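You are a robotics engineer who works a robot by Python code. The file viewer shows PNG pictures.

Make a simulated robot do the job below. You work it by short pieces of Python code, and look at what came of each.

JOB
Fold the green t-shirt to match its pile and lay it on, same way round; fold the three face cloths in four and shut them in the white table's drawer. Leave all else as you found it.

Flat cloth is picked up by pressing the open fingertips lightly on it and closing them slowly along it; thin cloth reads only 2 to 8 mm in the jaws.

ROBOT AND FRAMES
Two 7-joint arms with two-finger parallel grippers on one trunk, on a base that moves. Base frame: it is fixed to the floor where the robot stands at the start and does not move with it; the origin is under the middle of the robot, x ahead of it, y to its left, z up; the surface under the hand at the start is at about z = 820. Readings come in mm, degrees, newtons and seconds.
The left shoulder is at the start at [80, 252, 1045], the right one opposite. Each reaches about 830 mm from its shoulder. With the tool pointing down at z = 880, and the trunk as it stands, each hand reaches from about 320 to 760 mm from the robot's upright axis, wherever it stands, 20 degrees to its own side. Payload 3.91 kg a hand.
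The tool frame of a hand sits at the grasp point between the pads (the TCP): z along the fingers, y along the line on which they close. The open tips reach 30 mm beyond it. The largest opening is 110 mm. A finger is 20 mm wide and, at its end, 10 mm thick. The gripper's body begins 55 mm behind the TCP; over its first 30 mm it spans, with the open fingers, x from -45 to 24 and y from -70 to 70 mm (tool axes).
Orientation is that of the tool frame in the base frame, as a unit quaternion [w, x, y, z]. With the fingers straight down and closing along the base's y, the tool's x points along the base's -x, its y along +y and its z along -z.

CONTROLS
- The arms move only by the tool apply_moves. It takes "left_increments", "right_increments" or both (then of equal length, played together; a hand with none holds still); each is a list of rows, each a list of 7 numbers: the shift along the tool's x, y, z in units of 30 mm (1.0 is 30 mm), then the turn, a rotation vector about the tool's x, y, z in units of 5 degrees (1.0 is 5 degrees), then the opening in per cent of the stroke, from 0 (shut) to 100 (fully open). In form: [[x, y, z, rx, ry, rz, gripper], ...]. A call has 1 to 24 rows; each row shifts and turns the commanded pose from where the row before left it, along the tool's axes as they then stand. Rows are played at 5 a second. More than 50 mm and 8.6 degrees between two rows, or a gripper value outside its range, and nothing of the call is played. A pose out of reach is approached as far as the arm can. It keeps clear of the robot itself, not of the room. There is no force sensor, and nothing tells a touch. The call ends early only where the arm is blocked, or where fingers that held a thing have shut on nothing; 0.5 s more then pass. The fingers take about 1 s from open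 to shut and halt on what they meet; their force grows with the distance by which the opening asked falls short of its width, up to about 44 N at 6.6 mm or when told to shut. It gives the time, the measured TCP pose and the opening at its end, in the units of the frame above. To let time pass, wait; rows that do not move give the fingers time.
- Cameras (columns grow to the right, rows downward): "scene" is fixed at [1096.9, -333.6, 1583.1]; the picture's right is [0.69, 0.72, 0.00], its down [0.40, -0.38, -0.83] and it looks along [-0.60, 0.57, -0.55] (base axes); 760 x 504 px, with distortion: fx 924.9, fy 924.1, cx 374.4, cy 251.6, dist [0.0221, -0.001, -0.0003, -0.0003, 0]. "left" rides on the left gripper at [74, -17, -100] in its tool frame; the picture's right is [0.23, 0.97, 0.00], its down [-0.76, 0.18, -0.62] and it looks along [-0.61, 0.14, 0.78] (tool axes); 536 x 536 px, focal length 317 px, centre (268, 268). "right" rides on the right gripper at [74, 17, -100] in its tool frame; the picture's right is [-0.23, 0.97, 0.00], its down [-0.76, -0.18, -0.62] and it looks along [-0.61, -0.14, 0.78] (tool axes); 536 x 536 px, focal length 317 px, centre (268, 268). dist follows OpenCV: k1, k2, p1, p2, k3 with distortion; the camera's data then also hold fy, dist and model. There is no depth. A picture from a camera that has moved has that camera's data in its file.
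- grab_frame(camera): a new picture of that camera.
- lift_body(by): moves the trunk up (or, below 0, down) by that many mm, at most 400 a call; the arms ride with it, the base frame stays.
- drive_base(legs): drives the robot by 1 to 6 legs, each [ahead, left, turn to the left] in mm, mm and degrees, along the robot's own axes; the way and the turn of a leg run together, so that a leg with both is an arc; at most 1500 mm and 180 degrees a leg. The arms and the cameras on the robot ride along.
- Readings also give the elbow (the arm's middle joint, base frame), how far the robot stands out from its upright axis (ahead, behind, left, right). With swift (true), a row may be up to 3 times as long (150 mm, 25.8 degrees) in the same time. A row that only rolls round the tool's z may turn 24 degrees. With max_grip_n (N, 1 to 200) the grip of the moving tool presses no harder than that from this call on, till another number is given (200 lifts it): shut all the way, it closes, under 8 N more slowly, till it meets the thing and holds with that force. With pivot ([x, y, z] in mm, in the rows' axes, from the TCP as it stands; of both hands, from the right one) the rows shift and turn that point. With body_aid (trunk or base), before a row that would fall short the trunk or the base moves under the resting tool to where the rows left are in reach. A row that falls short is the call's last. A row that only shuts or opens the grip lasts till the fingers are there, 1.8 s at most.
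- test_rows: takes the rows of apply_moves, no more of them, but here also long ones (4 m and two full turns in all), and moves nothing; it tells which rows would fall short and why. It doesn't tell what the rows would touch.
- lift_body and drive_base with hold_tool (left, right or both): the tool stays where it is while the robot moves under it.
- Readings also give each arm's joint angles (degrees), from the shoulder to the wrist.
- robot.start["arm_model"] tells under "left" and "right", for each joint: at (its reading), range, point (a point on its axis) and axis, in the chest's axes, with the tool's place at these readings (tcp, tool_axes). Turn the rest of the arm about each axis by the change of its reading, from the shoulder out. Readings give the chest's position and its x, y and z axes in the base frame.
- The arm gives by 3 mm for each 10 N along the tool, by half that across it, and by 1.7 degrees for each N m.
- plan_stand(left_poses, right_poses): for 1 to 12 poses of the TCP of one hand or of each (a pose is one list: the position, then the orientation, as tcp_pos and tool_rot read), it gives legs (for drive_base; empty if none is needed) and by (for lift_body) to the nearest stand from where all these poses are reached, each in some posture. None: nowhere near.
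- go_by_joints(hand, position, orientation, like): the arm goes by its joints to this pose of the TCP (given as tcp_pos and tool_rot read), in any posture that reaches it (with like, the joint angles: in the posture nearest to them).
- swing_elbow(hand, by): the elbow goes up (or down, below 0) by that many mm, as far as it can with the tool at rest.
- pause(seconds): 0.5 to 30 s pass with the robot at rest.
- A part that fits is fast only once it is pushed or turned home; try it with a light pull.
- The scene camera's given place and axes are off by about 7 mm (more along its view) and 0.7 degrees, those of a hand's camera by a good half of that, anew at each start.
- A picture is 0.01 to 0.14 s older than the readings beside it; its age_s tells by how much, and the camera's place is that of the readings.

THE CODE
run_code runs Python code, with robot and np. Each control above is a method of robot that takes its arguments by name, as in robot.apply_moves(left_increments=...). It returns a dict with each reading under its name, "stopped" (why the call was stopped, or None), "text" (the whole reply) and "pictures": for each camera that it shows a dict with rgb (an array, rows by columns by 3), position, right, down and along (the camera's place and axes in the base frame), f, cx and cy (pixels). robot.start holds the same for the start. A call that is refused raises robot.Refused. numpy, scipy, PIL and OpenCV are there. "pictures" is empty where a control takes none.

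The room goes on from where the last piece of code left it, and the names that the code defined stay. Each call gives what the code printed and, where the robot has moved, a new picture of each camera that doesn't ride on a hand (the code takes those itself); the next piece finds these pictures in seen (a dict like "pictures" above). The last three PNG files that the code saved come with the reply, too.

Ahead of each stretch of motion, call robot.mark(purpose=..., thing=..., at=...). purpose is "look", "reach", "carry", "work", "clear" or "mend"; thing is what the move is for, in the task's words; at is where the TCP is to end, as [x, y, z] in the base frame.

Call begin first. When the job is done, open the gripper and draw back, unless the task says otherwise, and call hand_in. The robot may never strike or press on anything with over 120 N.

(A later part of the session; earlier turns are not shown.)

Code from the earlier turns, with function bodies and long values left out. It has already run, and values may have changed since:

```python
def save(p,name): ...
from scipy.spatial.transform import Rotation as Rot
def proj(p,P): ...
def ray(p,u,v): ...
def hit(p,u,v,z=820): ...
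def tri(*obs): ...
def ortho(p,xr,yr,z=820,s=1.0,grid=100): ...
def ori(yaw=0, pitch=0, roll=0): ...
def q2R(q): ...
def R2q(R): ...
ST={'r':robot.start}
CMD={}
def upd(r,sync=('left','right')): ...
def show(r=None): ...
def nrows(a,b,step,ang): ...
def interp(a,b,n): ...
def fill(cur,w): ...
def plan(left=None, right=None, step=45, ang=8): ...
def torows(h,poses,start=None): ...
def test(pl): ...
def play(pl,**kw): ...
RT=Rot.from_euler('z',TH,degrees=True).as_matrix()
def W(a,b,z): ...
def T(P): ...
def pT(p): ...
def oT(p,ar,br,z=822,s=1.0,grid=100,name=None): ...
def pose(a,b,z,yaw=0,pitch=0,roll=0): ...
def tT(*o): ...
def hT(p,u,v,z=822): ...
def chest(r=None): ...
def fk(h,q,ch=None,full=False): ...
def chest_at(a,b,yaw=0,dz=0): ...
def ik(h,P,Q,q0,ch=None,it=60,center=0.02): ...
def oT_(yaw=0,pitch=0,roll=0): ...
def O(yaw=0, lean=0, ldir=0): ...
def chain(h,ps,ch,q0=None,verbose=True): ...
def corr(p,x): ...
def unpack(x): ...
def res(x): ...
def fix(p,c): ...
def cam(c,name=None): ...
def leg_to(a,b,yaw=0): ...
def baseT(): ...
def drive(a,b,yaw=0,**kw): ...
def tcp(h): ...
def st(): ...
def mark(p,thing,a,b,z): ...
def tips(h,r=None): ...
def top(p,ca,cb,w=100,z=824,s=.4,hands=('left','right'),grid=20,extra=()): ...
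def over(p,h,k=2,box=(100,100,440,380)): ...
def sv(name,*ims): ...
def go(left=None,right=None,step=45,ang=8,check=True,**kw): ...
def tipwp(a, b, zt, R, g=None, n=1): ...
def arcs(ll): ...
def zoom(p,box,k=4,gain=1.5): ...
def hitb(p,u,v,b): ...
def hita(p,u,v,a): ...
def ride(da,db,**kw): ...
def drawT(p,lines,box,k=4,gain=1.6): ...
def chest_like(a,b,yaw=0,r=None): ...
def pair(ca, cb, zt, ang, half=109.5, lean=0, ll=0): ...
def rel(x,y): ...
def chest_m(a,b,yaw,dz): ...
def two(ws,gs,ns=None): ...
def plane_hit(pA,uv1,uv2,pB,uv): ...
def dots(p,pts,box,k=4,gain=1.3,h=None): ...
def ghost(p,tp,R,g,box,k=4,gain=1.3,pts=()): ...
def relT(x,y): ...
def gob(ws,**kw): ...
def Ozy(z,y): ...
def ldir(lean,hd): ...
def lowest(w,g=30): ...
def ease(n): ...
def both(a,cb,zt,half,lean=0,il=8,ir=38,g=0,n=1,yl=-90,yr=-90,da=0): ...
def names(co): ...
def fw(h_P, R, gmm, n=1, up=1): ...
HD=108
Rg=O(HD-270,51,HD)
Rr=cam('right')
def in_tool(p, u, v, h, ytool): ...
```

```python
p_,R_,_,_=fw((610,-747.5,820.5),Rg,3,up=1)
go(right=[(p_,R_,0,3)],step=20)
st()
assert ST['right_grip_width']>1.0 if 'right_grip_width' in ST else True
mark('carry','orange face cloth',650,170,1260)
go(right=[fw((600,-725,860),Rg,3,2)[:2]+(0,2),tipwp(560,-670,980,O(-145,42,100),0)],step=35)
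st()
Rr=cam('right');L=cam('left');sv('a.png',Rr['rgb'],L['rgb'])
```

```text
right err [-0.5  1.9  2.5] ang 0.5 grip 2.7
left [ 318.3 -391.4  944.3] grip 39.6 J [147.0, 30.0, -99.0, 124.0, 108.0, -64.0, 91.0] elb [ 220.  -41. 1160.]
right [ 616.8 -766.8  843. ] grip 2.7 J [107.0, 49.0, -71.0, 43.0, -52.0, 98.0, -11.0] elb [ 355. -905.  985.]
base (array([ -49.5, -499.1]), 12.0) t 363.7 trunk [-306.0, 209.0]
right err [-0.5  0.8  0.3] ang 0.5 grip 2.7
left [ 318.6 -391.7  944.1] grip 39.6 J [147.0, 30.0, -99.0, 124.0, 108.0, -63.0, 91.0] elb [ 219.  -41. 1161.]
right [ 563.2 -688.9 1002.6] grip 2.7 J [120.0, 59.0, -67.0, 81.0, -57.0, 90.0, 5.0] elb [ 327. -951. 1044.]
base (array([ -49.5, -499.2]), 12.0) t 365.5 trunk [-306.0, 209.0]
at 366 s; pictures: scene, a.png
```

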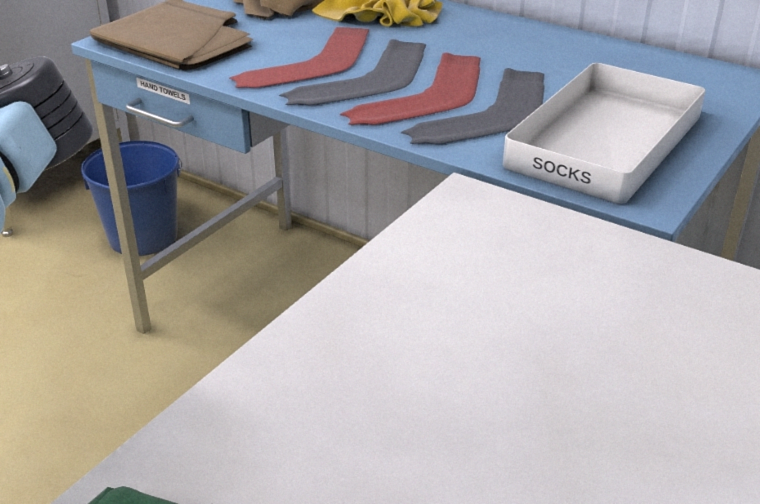

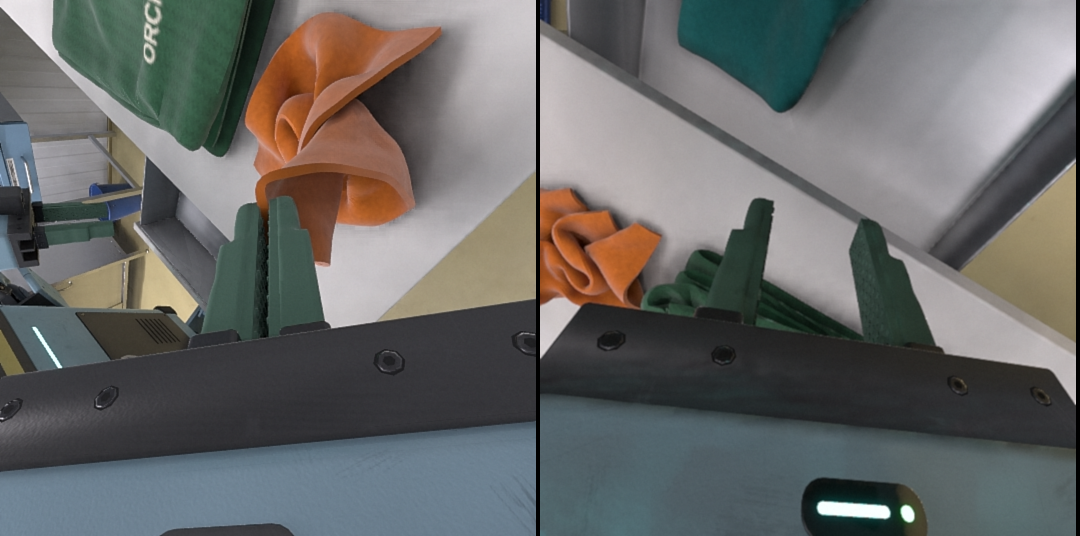

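```python
w=[tipwp(530,-640,1150,O(-112,38,100),0),tipwp(480,-610,1270,O(-85,36,100),0),tipwp(460,-590,1300,O(-78,35,102),0,2)]
go(right=w,step=38)
st()
Rr=cam('right');L=cam('left');sv('a.png',Rr['rgb'],L['rgb'])
```

```text
right err [-0.9 -0.4  0. ] ang 0.5 grip 2.7
left [ 318.4 -391.7  944. ] grip 39.6 J [147.0, 30.0, -99.0, 124.0, 108.0, -63.0, 91.0] elb [ 219.  -41. 1161.]
right [ 462.6 -607.  1324.6] grip 2.7 J [163.0, 32.0, -72.0, 54.0, -47.0, 115.0, -36.0] elb [ 327. -830. 1241.]
base (array([ -49.5, -499.1]), 12.0) t 368.8 trunk [-306.0, 209.0]
at 370 s; pictures: scene, a.png
```

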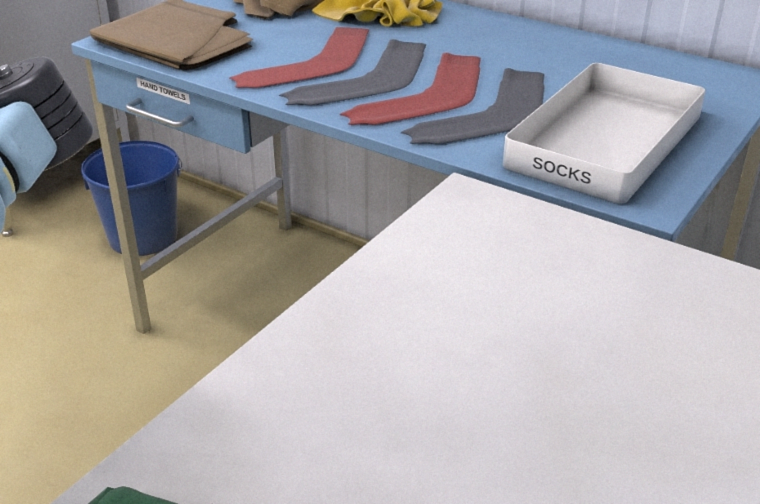

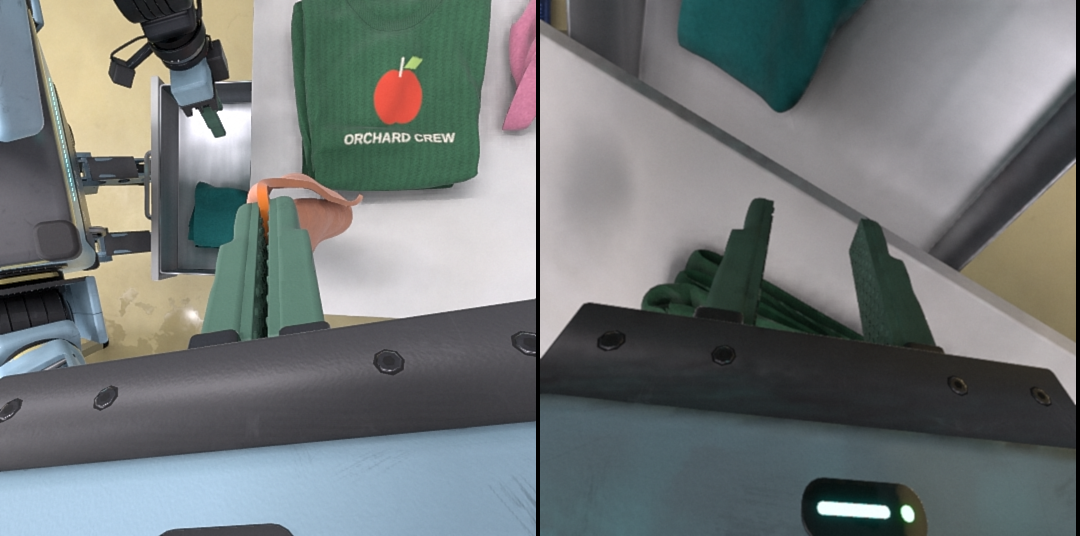

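```python
ROV=Rr
drive(-50,-130,0)
drive(105,323,0)
st()
S=cam('scene');Rr=cam('right');L=cam('left');sv('a.png',Rr['rgb'],L['rgb'])
```

```text
drive stopped None base (array([ -52.2, -132. ]), -0.8)
drive stopped None base (array([108.4, 321. ]), 0.7)
left [491.2 354.5 944. ] grip 39.6 J [147.0, 30.0, -99.0, 124.0, 108.0, -63.0, 91.0] elb [ 463.  719. 1161.]
right [ 591.1  115.8 1324.7] grip 2.7 J [163.0, 32.0, -72.0, 54.0, -48.0, 116.0, -37.0] elb [ 415.  -76. 1242.]
base (array([108.4, 321. ]), 0.7) t 382.9 trunk [-306.0, 209.0]
at 385 s; pictures: scene, a.png
```

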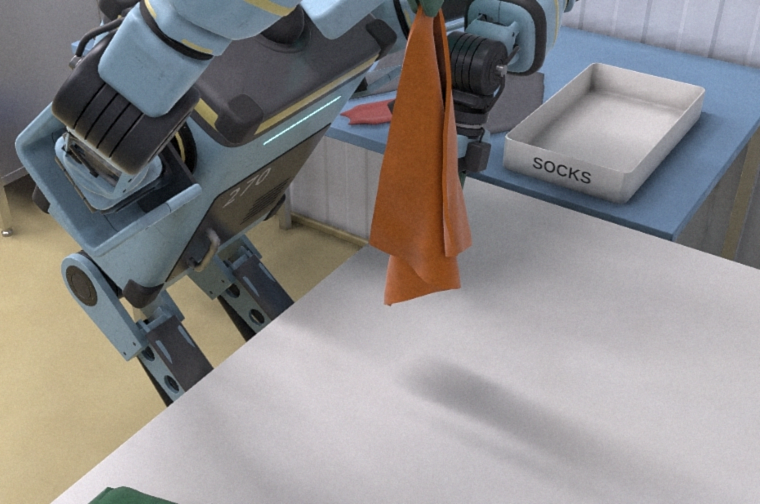

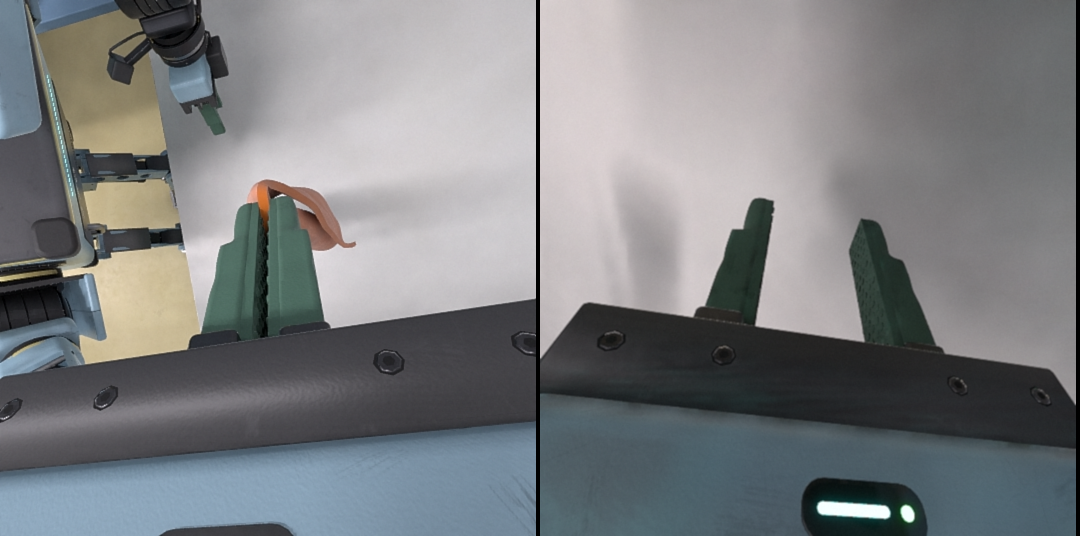

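```python
S=cam('scene');Rr=cam('right')
sv('a.png',np.array(zoom(S,(340,0,500,320),3,1.3)),np.array(zoom(Rr,(230,160,380,280),6,1.2)))
for uv in ((470,246),(428,281),(370,243),(459,288),(388,305),(452,256)):
    print(uv,tT((S,*uv),(Rr,355,244)))
```

```text
(470, 246) (array([ 659.3,  107. , 1080.2]), array([1.9, 1.9]))
(428, 281) (array([ 646.2,   94.2, 1042.6]), array([19.7, 19.7]))
(370, 243) (array([ 619. ,   78.6, 1090.7]), array([46.2, 46.2]))
(459, 288) (array([ 660.1,  102.3, 1033.2]), array([4.7, 4.7]))
(388, 305) (array([ 633. ,   80.3, 1019.2]), array([40.7, 40.7]))
(452, 256) (array([ 653. ,  102.1, 1069.5]), array([7.1, 7.1]))
at 388 s; pictures: a.png
```

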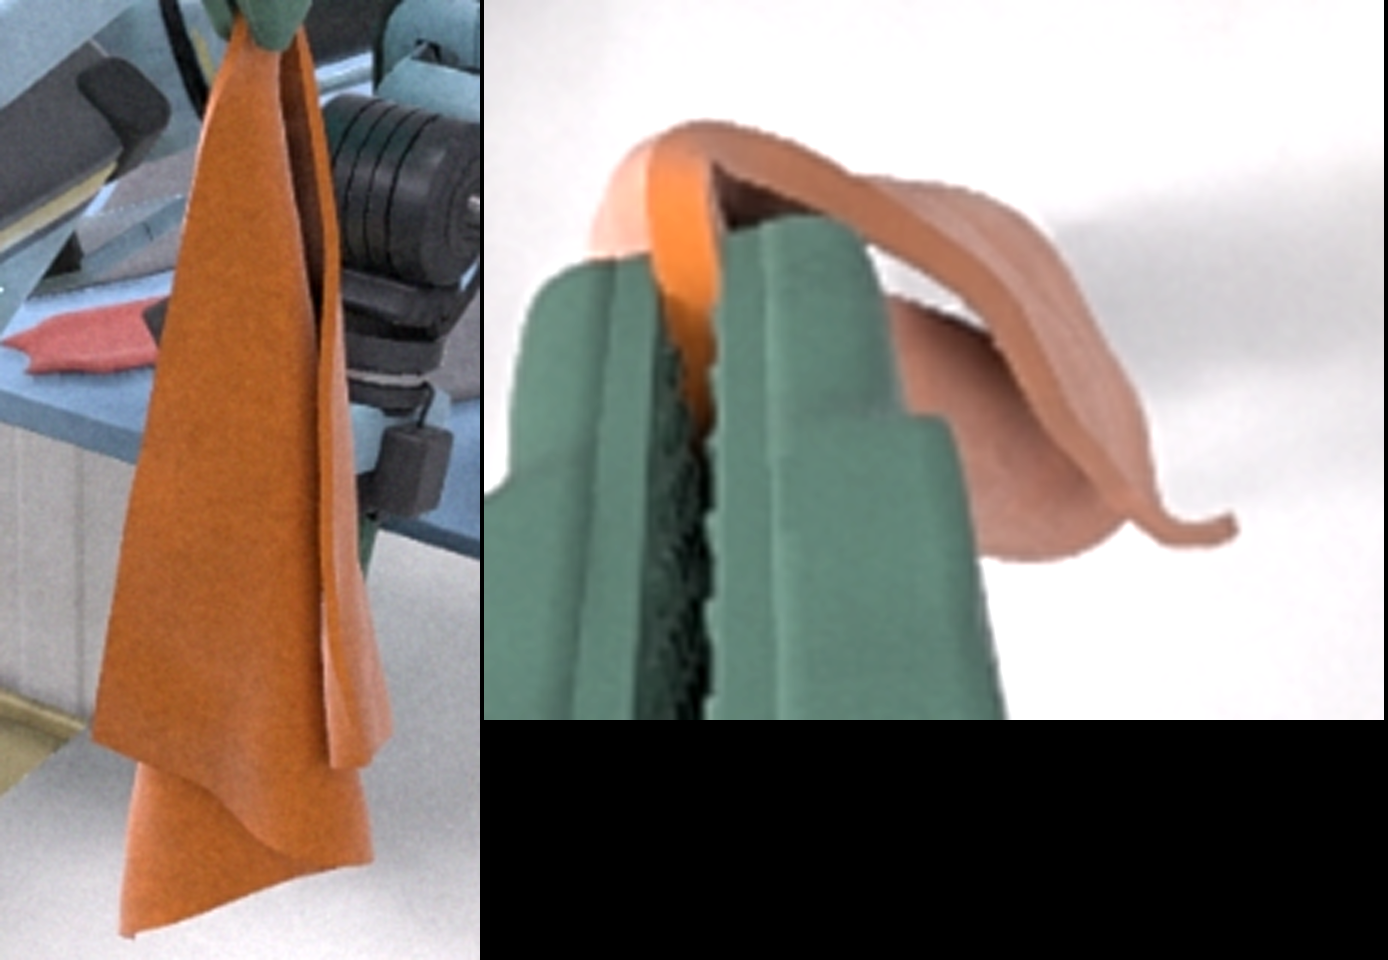

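```python
ch_=chest()
for ln,ld in ((15,60),(15,30),(20,45),(10,45)):
    print('--',ln,ld)
    ps=[tipwp(610,145,1260,O(-65,28,80))[:2],tipwp(625,160,1225,O(-30,20,ld+10))[:2],tipwp(630,165,1212,O(0,ln,ld))[:2],tipwp(630,165,1212,O(15,ln,ld))[:2]]
    chain('right',ps,ch_)
ps=[(W(560,380,980),O(-50,35,-90)),(W(660,370,990),O(-100,75,-105)),(W(690,320,985),O(-112,85,-112)),tipwp(650,215,985,O(-115,85,-115))[:2],tipwp(640,490,1140,O(-90,8,-90))[:2]]
chain('left',ps,ch_)
```

```text
-- 15 60
right [ 608.  131. 1286.] [159.  33. -71.  64. -56. 112. -61.] 0.0 0.0 elb [ 424.  -80. 1226.]
right [ 621.  150. 1253.] [158.  30. -73.  68. -63. 112. -96.] 0.0 0.0 elb [ 435.  -67. 1223.]
right [ 626.  158. 1241.] [ 158.   28.  -76.   69.  -65.  113. -126.] 0.0 0.0 elb [ 438.  -56. 1226.]
right [ 626.  158. 1241.] [ 158.   28.  -75.   69.  -66.  113. -141.] 0.0 0.0 elb [ 439.  -55. 1225.]
-- 15 30
right [ 608.  131. 1286.] [159.  33. -71.  64. -56. 112. -61.] 0.0 0.0 elb [ 424.  -80. 1226.]
right [ 617.  153. 1253.] [160.  31. -74.  76. -69. 110. -94.] 0.0 0.0 elb [ 427.  -73. 1228.]
right [ 623.  161. 1241.] [ 160.   28.  -77.   73.  -70.  113. -125.] 0.0 0.0 elb [ 434.  -55. 1232.]
right [ 623.  161. 1241.] [ 160.   28.  -76.   73.  -71.  113. -140.] 0.0 0.0 elb [ 434.  -55. 1232.]
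-- 20 45
right [ 608.  131. 1286.] [159.  33. -71.  64. -56. 112. -61.] 0.0 0.0 elb [ 424.  -80. 1226.]
right [ 619.  152. 1253.] [158.  31. -73.  72. -66. 110. -95.] 0.0 0.0 elb [ 431.  -72. 1224.]
right [ 623.  158. 1240.] [ 157.   32.  -73.   76.  -70.  109. -123.] 0.0 0.0 elb [ 434.  -74. 1217.]
right [ 623.  158. 1240.] [ 156.   31.  -72.   76.  -70.  109. -138.] 0.0 0.0 elb [ 436.  -73. 1216.]
-- 10 45
right [ 608.  131. 1286.] [159.  33. -71.  64. -56. 112. -61.] 0.0 0.0 elb [ 424.  -80. 1226.]
right [ 619.  152. 1253.] [158.  31. -73.  72. -66. 110. -95.] 0.0 0.0 elb [ 431.  -72. 1224.]
right [ 626.  161. 1242.] [ 162.   25.  -82.   66.  -65.  115. -128.] 0.0 0.0 elb [ 433.  -40. 1243.]
right [ 626.  161. 1242.] [ 162.   25.  -81.   66.  -65.  115. -143.] 0.0 0.0 elb [ 434.  -40. 1242.]
left [560. 380. 980.] [125.  40. -75. 115. 106. -70.  25.] 0.0 0.0 elb [ 457.  769. 1057.]
left [660. 370. 990.] [ 96.  25. -45.  81. 124. -77. -54.] 0.0 0.0 elb [468. 703. 922.]
left [690. 320. 985.] [ 97.  10. -40.  60. 126. -86. -70.] 0.0 0.0 elb [491. 620. 919.]
left [663. 242. 988.] [ 96.   1. -40.  60. 120. -82. -67.] 0.0 0.0 elb [491. 568. 913.]
left [ 640.  494. 1170.] [ 152.   27.  -80.   71.  115. -113.  -37.] 0.0 0.0 elb [ 450.  705. 1199.]
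at 388 s; pictures: none, as the robot has not moved
```

```python
mark('reach','orange face cloth',665,245,1010)
N=20;e=np.array(ease(N));print(np.round(e,2))
s0=np.array([591,133,1300.]);s1=np.array([635,165,1240.])
rw=[tipwp(*(s0+(s1-s0)*t),O(-89+89*t,35-12*t,90-32*t),0) for t in e]
lw=[(W(560,385,1000),O(-50,35,-90),32),(W(665,385,1020),O(-103,72,-105),27)]
go(left=lw,right=rw,step=40)
st()
S=cam('scene');Rr=cam('right');L=cam('left');sv('a.png',Rr['rgb'],L['rgb'])
```

```text
[0.01 0.03 0.06 0.1  0.16 0.22 0.28 0.35 0.43 0.5  0.57 0.65 0.72 0.78
 0.84 0.9  0.94 0.97 0.99 1.  ]
left err [-0.5 -1.2 -0.2] ang 0.4 grip 30.6
right err [-0.7 -1.4 -0.8] ang 0.4 grip 2.7
left [ 664.3  384.  1019.8] grip 30.6 J [110.0, 32.0, -62.0, 80.0, 138.0, -72.0, -61.0] elb [473. 734. 990.]
right [ 591.   115.6 1322.2] grip 2.7 J [163.0, 32.0, -72.0, 56.0, -48.0, 114.0, -39.0] elb [ 413.  -81. 1240.]
base (array([108.3, 320.7]), 0.7) t 391.3 trunk [-306.0, 209.0]
at 392 s; pictures: scene, a.png
```

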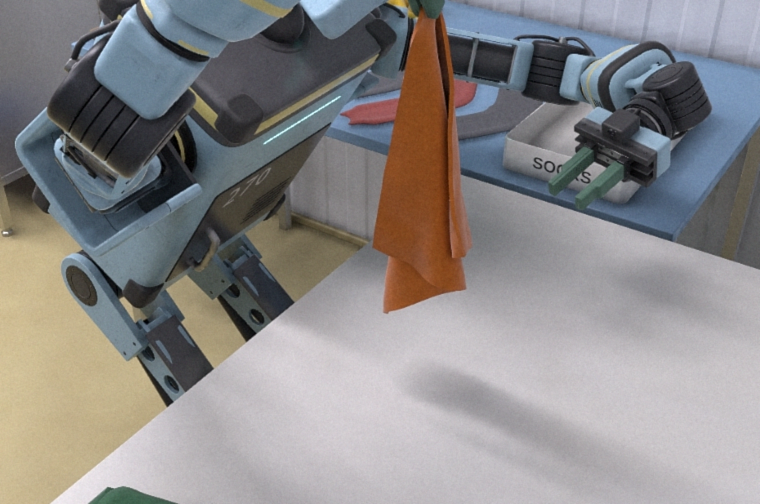

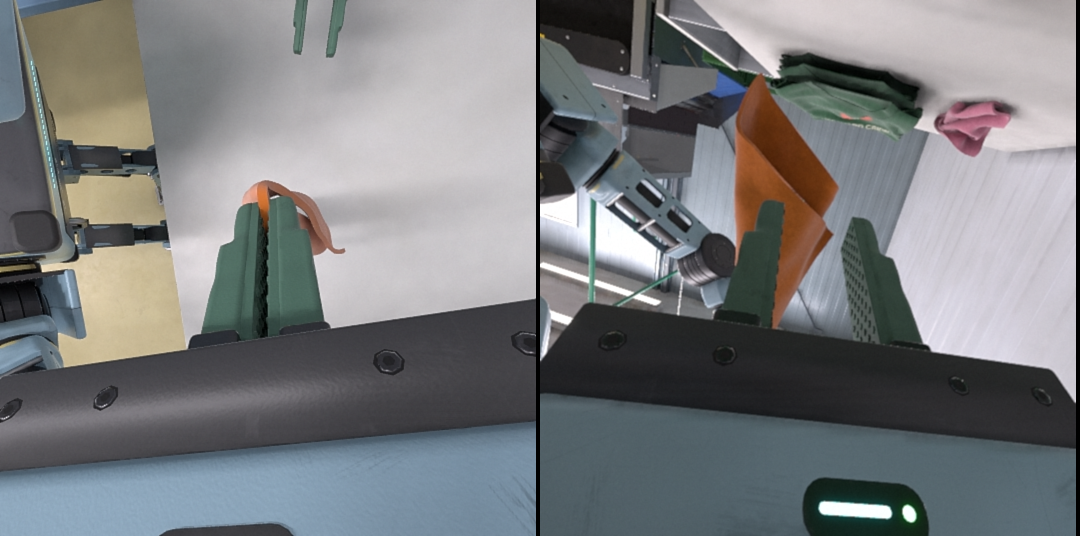

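```python
go(right=rw[2:],step=40,ang=8.4)
st()
import time
for i in range(2): S=cam('scene')
Rr=cam('right');L=cam('left');sv('a.png',Rr['rgb'],L['rgb'])
```

```text
right err [-0.1 -1.8  0.4] ang 0.3 grip 2.7
left [ 664.4  383.9 1019.8] grip 30.6 J [110.0, 32.0, -62.0, 80.0, 138.0, -72.0, -61.0] elb [473. 734. 990.]
right [ 628.3  153.3 1268. ] grip 2.7 J [156.0, 29.0, -67.0, 68.0, -70.0, 112.0, -125.0] elb [ 440.  -62. 1219.]
base (array([108.3, 320.6]), 0.7) t 395.7 trunk [-306.0, 209.0]
at 398 s; pictures: scene, a.png
```

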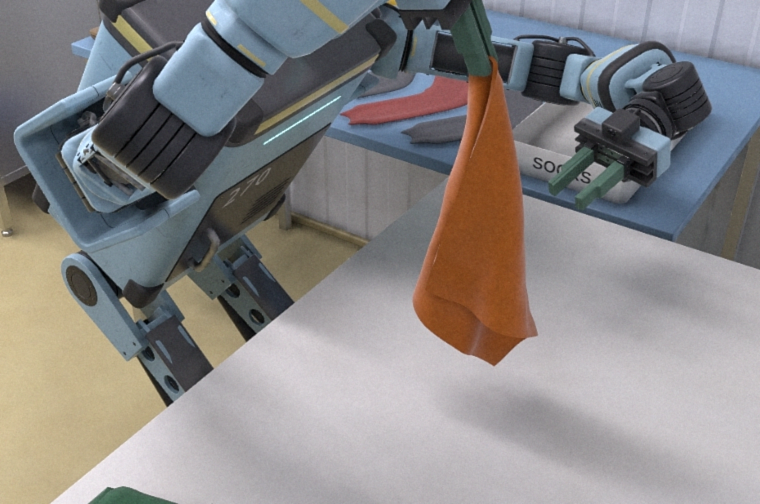

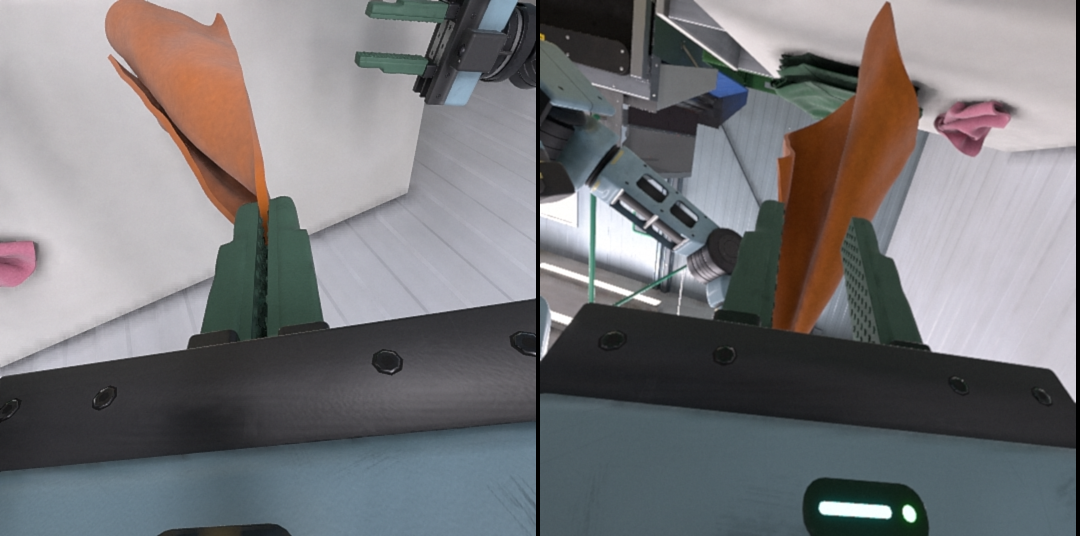

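```python
S=cam('scene');Rr=cam('right');L=cam('left')
sv('a.png',np.array(zoom(S,(390,50,570,390),3,1.3)),np.array(zoom(Rr,(70,0,300,260),3,1.2)))
sv('b.png',np.array(zoom(L,(200,0,420,340),3,1.5)))
```

```text
at 400 s; pictures: a.png, b.png
```

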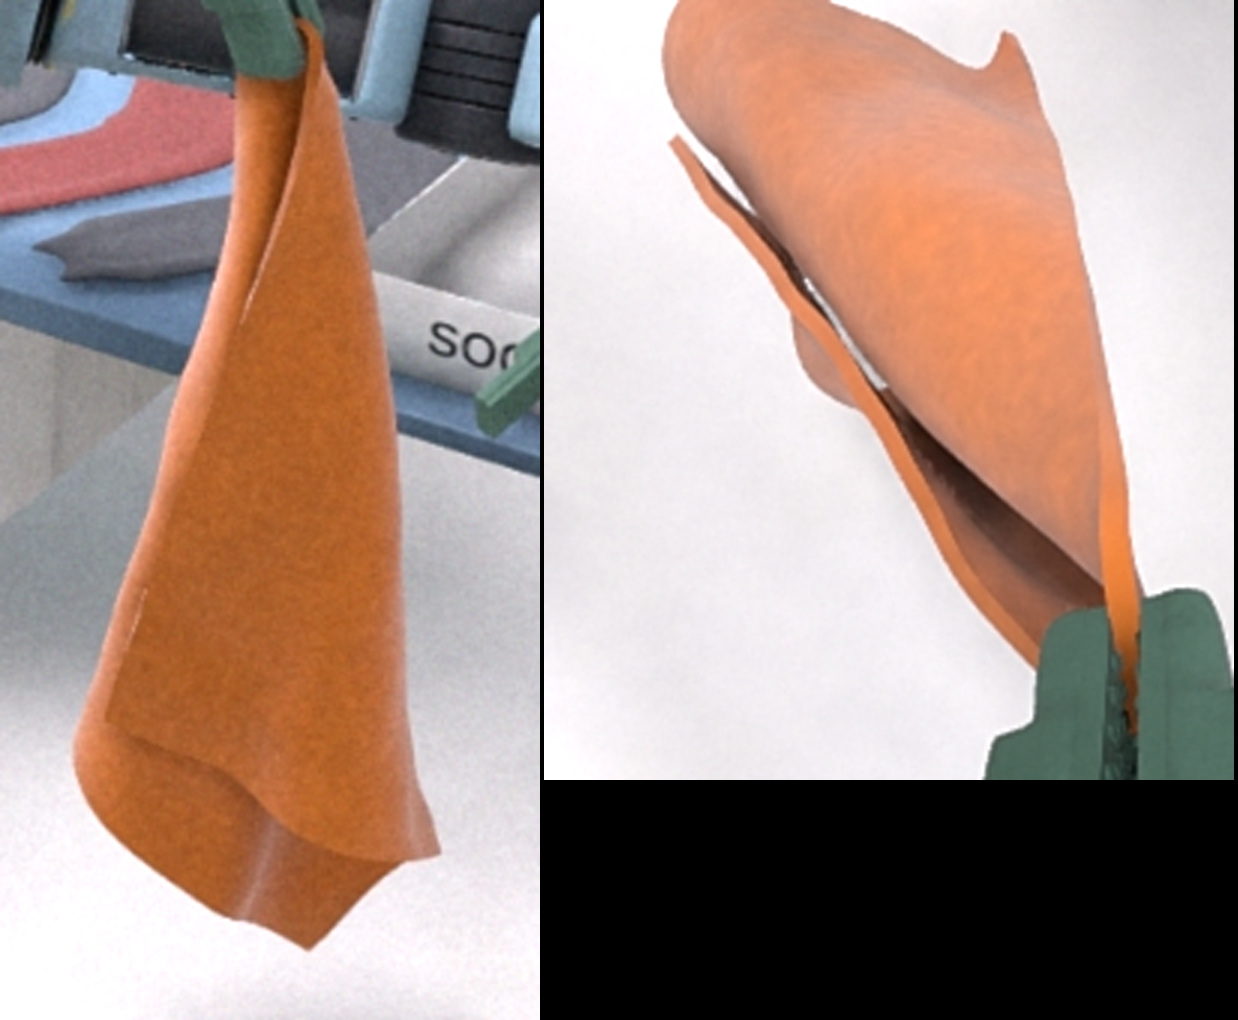

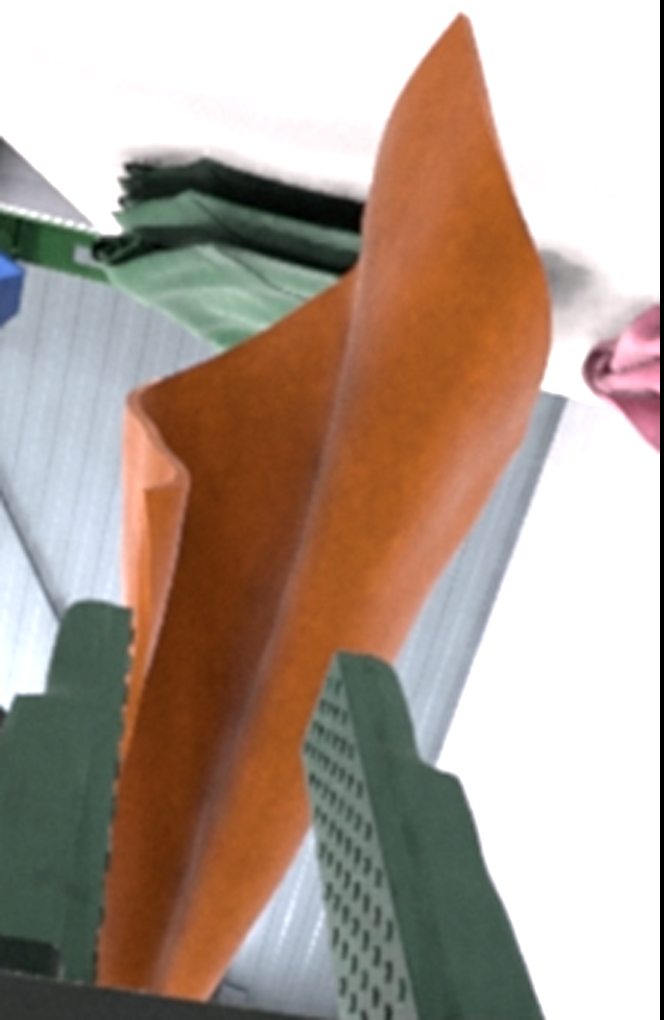

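```python
print('corner',tT((Rr,224.7,10.7),(L,248.3,162.7)))
print('hook',tT((Rr,215,23),(L,262.5,159)))
print('fold',tT((Rr,135,-3),(L,244,131)), tT((S,415,300),(L,244,131)))
print('other corner',tT((Rr,113,46),(S,425.7,290)))
print('bottom',tT((S,493,366),(L,354,4.7)))
sv('a.png',np.array(zoom(L,(225,110,305,260),7,1.5)),np.array(zoom(Rr,(130,0,290,150),6,1.0)))
```

```text
corner (array([606.6, 229.4, 990.9]), array([1., 1.]))
hook (array([614.8, 218.9, 985.1]), array([1.9, 1.9]))
fold (array([580.2, 160. , 964.9]), array([0.6, 0.6])) (array([578.1, 143.4, 961.6]), array([3.9, 3.9]))
other corner (array([603.2, 125.3, 992.6]), array([0.6, 0.6]))
bottom (array([656.7, 199.9, 857.4]), array([0., 0.]))
at 400 s; pictures: a.png
```

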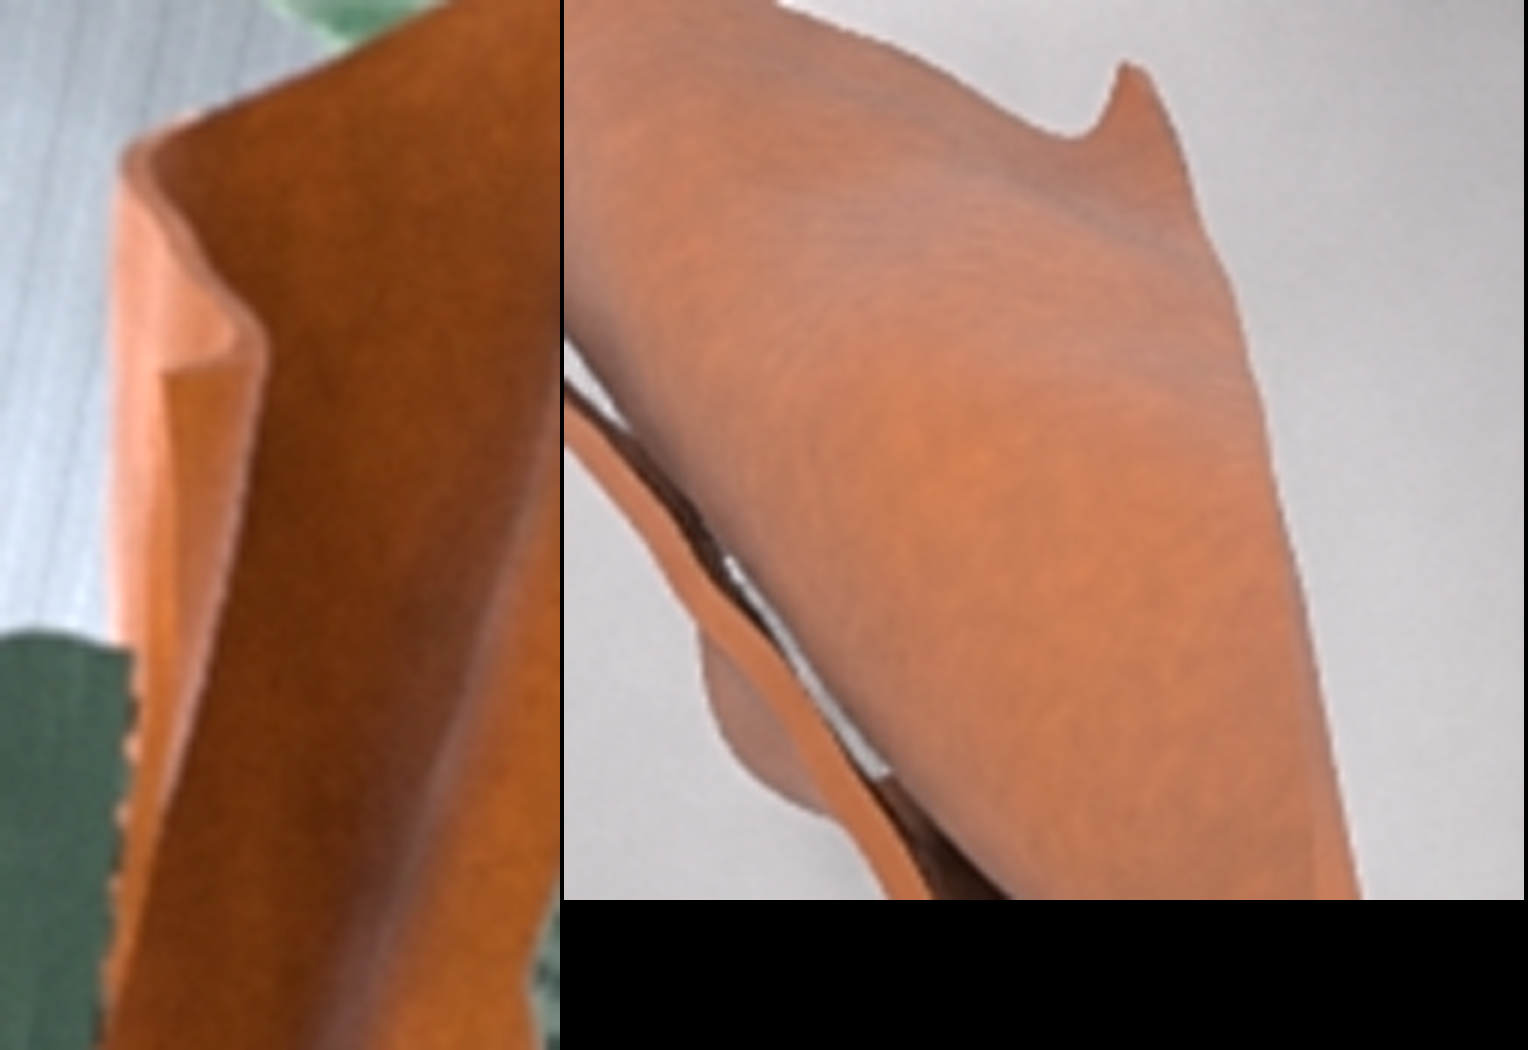

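```python
Rl=O(-100,78,-100)
tip=np.array([607.5,206,997.]);zt=RT.T@Rl[:,2];print(zt)
go(left=[tipwp(*(tip-90*zt),Rl,28),tipwp(*(tip-45*zt),Rl,28,2)],step=35)
st()
Rr=cam('right');L=cam('left');sv('a.png',np.array(zoom(Rr,(100,0,420,200),3,1.0)),np.array(zoom(L,(150,50,400,330),3,1.4)))
```

```text
[-0.16985355 -0.96328734 -0.20791169]
left err [ 0.  -1.6  0.6] ang 0.3 grip 30.6
left [ 619.9  276.6 1013.2] grip 30.6 J [107.0, 26.0, -65.0, 93.0, 131.0, -49.0, -53.0] elb [483. 702. 968.]
right [ 628.5  153.9 1267.6] grip 2.7 J [156.0, 29.0, -67.0, 68.0, -70.0, 112.0, -125.0] elb [ 440.  -62. 1218.]
base (array([108.3, 320.7]), 0.7) t 401.3 trunk [-306.0, 209.0]
at 402 s; pictures: scene, a.png
```

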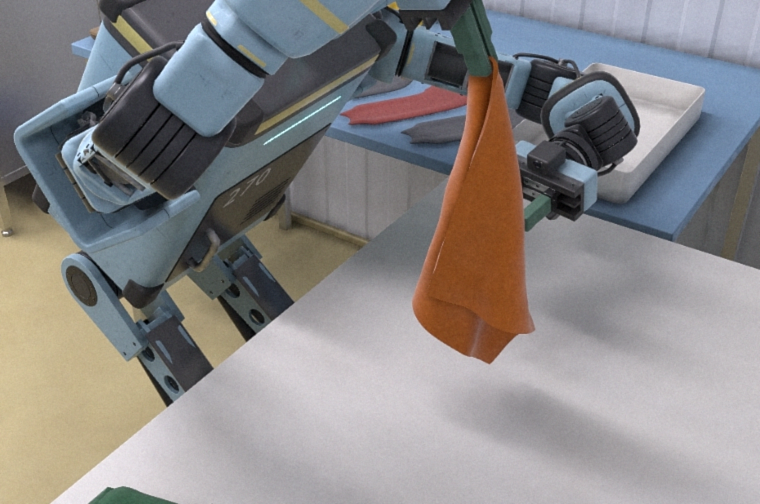

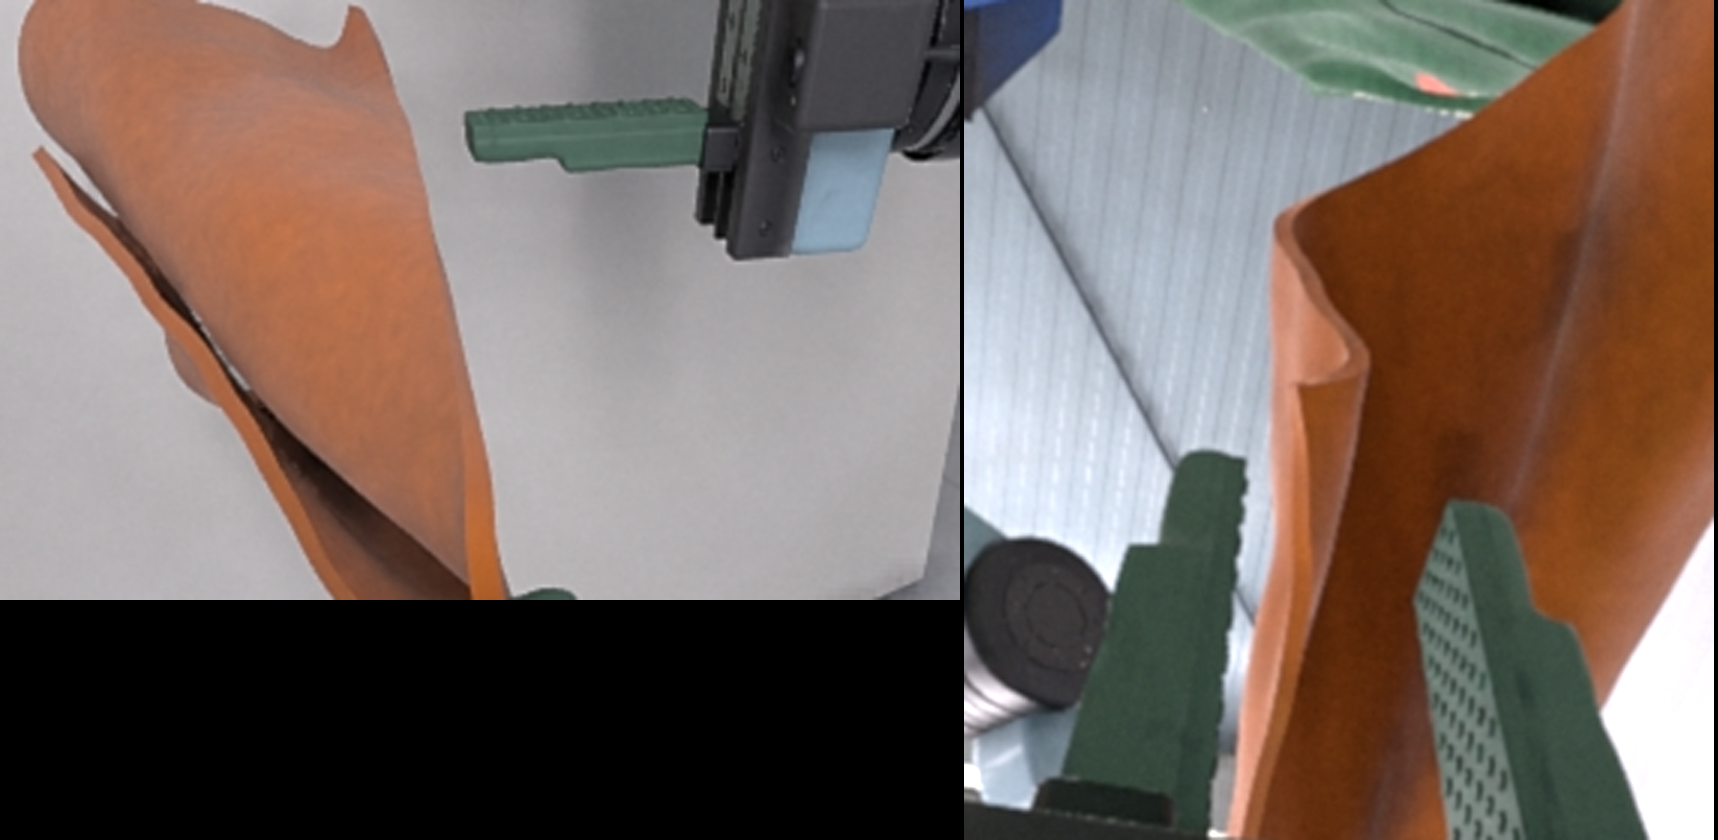

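```python
def tolocal(h,Pt):
    P,Rm=CMD[h]; return np.round(Rm.T@(W(*Pt)-P),1)
c=tT((Rr,100+351/3,6/3),(L,150+(1298-964)/3,50+384/3));k_=tT((Rr,100+330/3,46/3),(L,150+(1360-964)/3,50+362/3))
print(c,tolocal('left',c[0]),k_,tolocal('left',k_[0]))
L2=cam('left');R2=cam('right')
sv('a.png',np.array(zoom(R2,(100,0,420,200),3,1.0)),np.array(zoom(L2,(150,50,400,330),3,1.4)))
```

```text
(array([599.6, 224.8, 989.8]), array([1.4, 1.4])) [ 10.6 -11.   59.7] (array([608.4, 216.6, 984.7]), array([1.9, 1.9])) [14.2 -1.  67.2]
at 402 s; pictures: a.png
```

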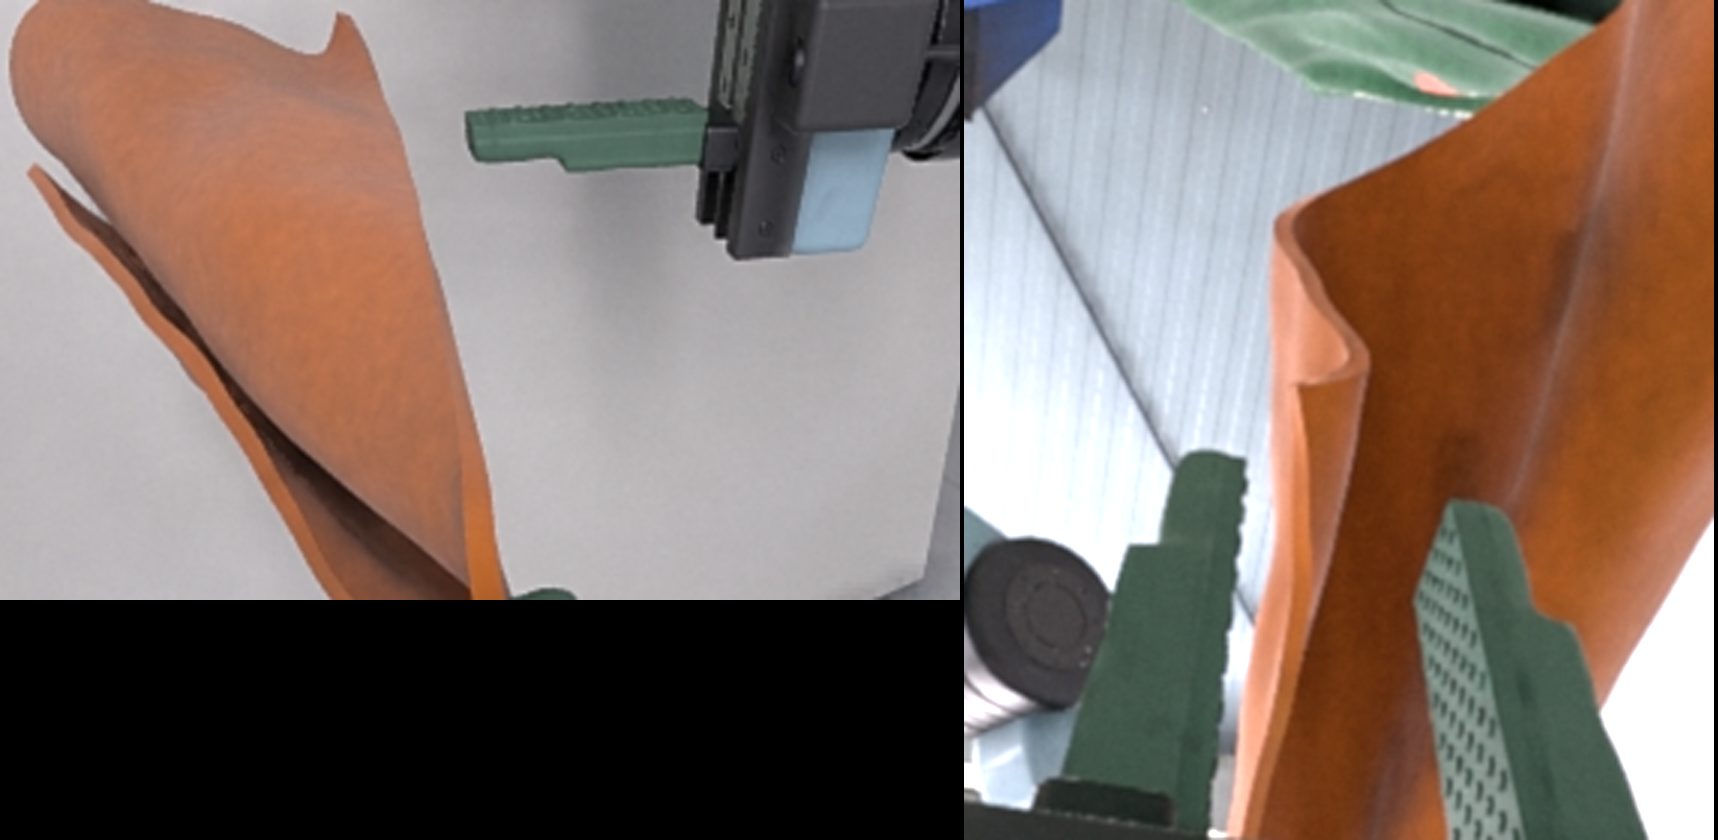

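```python
c=tT((R2,100+338/3,13/3),(L2,150+(1298-964)/3,50+384/3));k_=tT((R2,100+317/3,54/3),(L2,150+(1360-964)/3,50+362/3))
cl=tolocal('left',c[0]);kl=tolocal('left',k_[0]);print(c,cl,k_,kl)
P,Rm=CMD['left']
off=np.array([cl[0]-5,(cl[1]+kl[1])/2,cl[2]+20-30]);print(off)
assert abs(off[0])<12 and abs(off[1])<12
go(left=[(P+Rm@np.array([off[0],off[1],15]),Rm,28,2),(P+Rm@off,Rm,28,3),(P+Rm@off,Rm,0,4)],step=20)
st()
Rr=cam('right');L=cam('left');sv('a.png',np.array(zoom(Rr,(100,0,420,200),3,1.0)),np.array(zoom(L,(150,50,400,330),3,1.4)))
```

```text
(array([599.6, 220.2, 990.7]), array([1., 1.])) [  8.8 -10.2  64. ] (array([608.6, 211.8, 985.5]), array([1.5, 1.5])) [12.5  0.1 71.6]
[ 3.8  -5.05 54.  ]
left err [-0.1 -1.8  0.6] ang 0.4 grip 2.7
left [605.7 226.1 998.2] grip 2.7 J [107.0, 21.0, -69.0, 93.0, 127.0, -43.0, -51.0] elb [494. 670. 964.]
right [ 628.5  153.5 1267.6] grip 2.7 J [156.0, 29.0, -67.0, 68.0, -70.0, 112.0, -125.0] elb [ 440.  -62. 1218.]
base (array([108.3, 320.6]), 0.7) t 404.9 trunk [-306.0, 209.0]
at 406 s; pictures: scene, a.png
```

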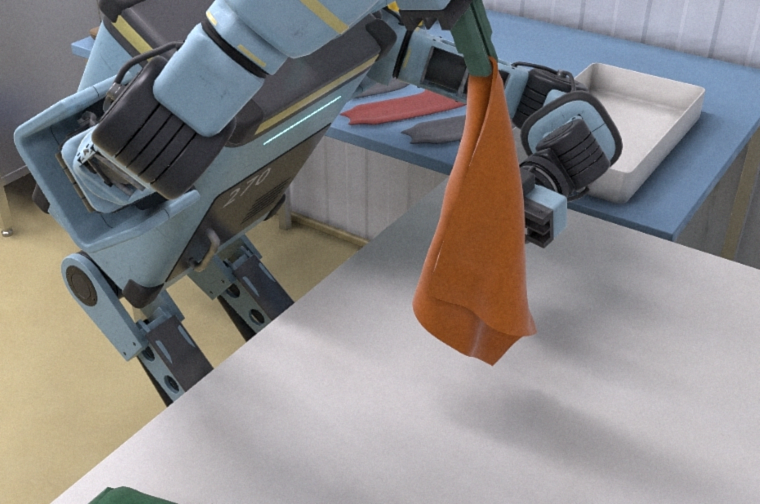

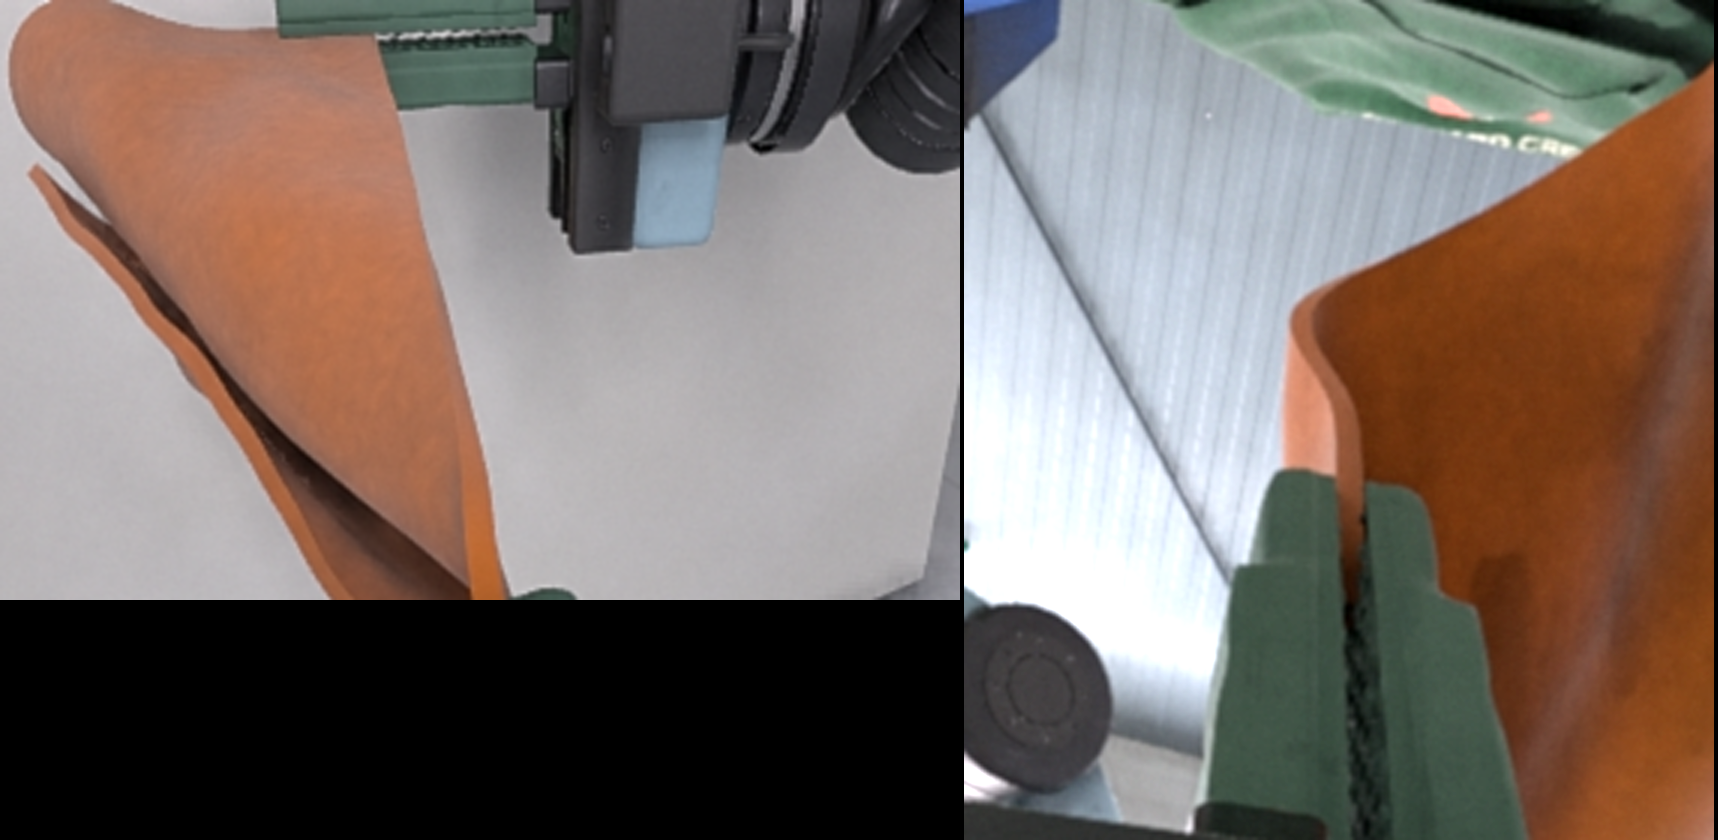

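```python
mark('work','orange face cloth',545,367,1165)
def tipsT(h):
    P,Rm=CMD[h]; return T(P+30*Rm[:,2])
tl,tr=tipsT('left'),tipsT('right');print(tl,tr,np.linalg.norm(tl-tr))
from scipy.spatial.transform import Slerp
def spread(c1,dist,N=16,hump=25,yl=-90,yr0=0):
    tl,tr=tipsT('left'),tipsT('right')
    c0=(tl+tr)/2;d0=(tl-tr);L0=np.linalg.norm(d0);d0/=L0
    d1=np.array([0,1,-0.045]);d1/=np.linalg.norm(d1)
    om=np.arccos(d0@d1)
    sl=Slerp([0,1],Rot.from_matrix([CMD['left'][1],O(-90,8,-90)]));sr=Slerp([0,1],Rot.from_matrix([CMD['right'][1],O(-90,38,90)]))
    lw=[];rw=[]
    for t in ease(N):
        t=float(min(1,t))
        d=(np.sin((1-t)*om)*d0+np.sin(t*om)*d1)/np.sin(om)
        c=c0+(np.array(c1)-c0)*t+np.array([0,0,hump*np.sin(np.pi*t)])
        Lh=(L0+(dist-L0)*t-12*np.sin(np.pi*t))/2
        lw.append(tipwp(*(c+Lh*d),sl(t).as_matrix(),0));rw.append(tipwp(*(c-Lh*d),sr(t).as_matrix(),0))
    return lw,rw
lw,rw=spread((545,367,1135),250,N=20)
go(left=lw,right=rw,step=45,ang=8.4)
st()
S=cam('scene');Rr=cam('right');L=cam('left');sv('a.png',Rr['rgb'],L['rgb'])
```

```text
[601.13523216 198.9853988  991.4118339 ] [ 635.  165. 1240.] 253.1756428995366
left err [ 0.2 -1.   0.3] ang 0.1 grip 2.7
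right err [ 0.4 -0.9 -0.5] ang 0.3 grip 2.7
left [ 545.   495.1 1159.4] grip 2.7 J [157.0, 38.0, -81.0, 95.0, 125.0, -108.0, -23.0] elb [ 413.  760. 1203.]
right [ 545.2  222.7 1163.8] grip 2.7 J [150.0, 44.0, -75.0, 103.0, -49.0, 80.0, -19.0] elb [ 421. -136. 1165.]
base (array([108.3, 320.7]), 0.7) t 410.0 trunk [-306.0, 209.0]
at 412 s; pictures: scene, a.png
```

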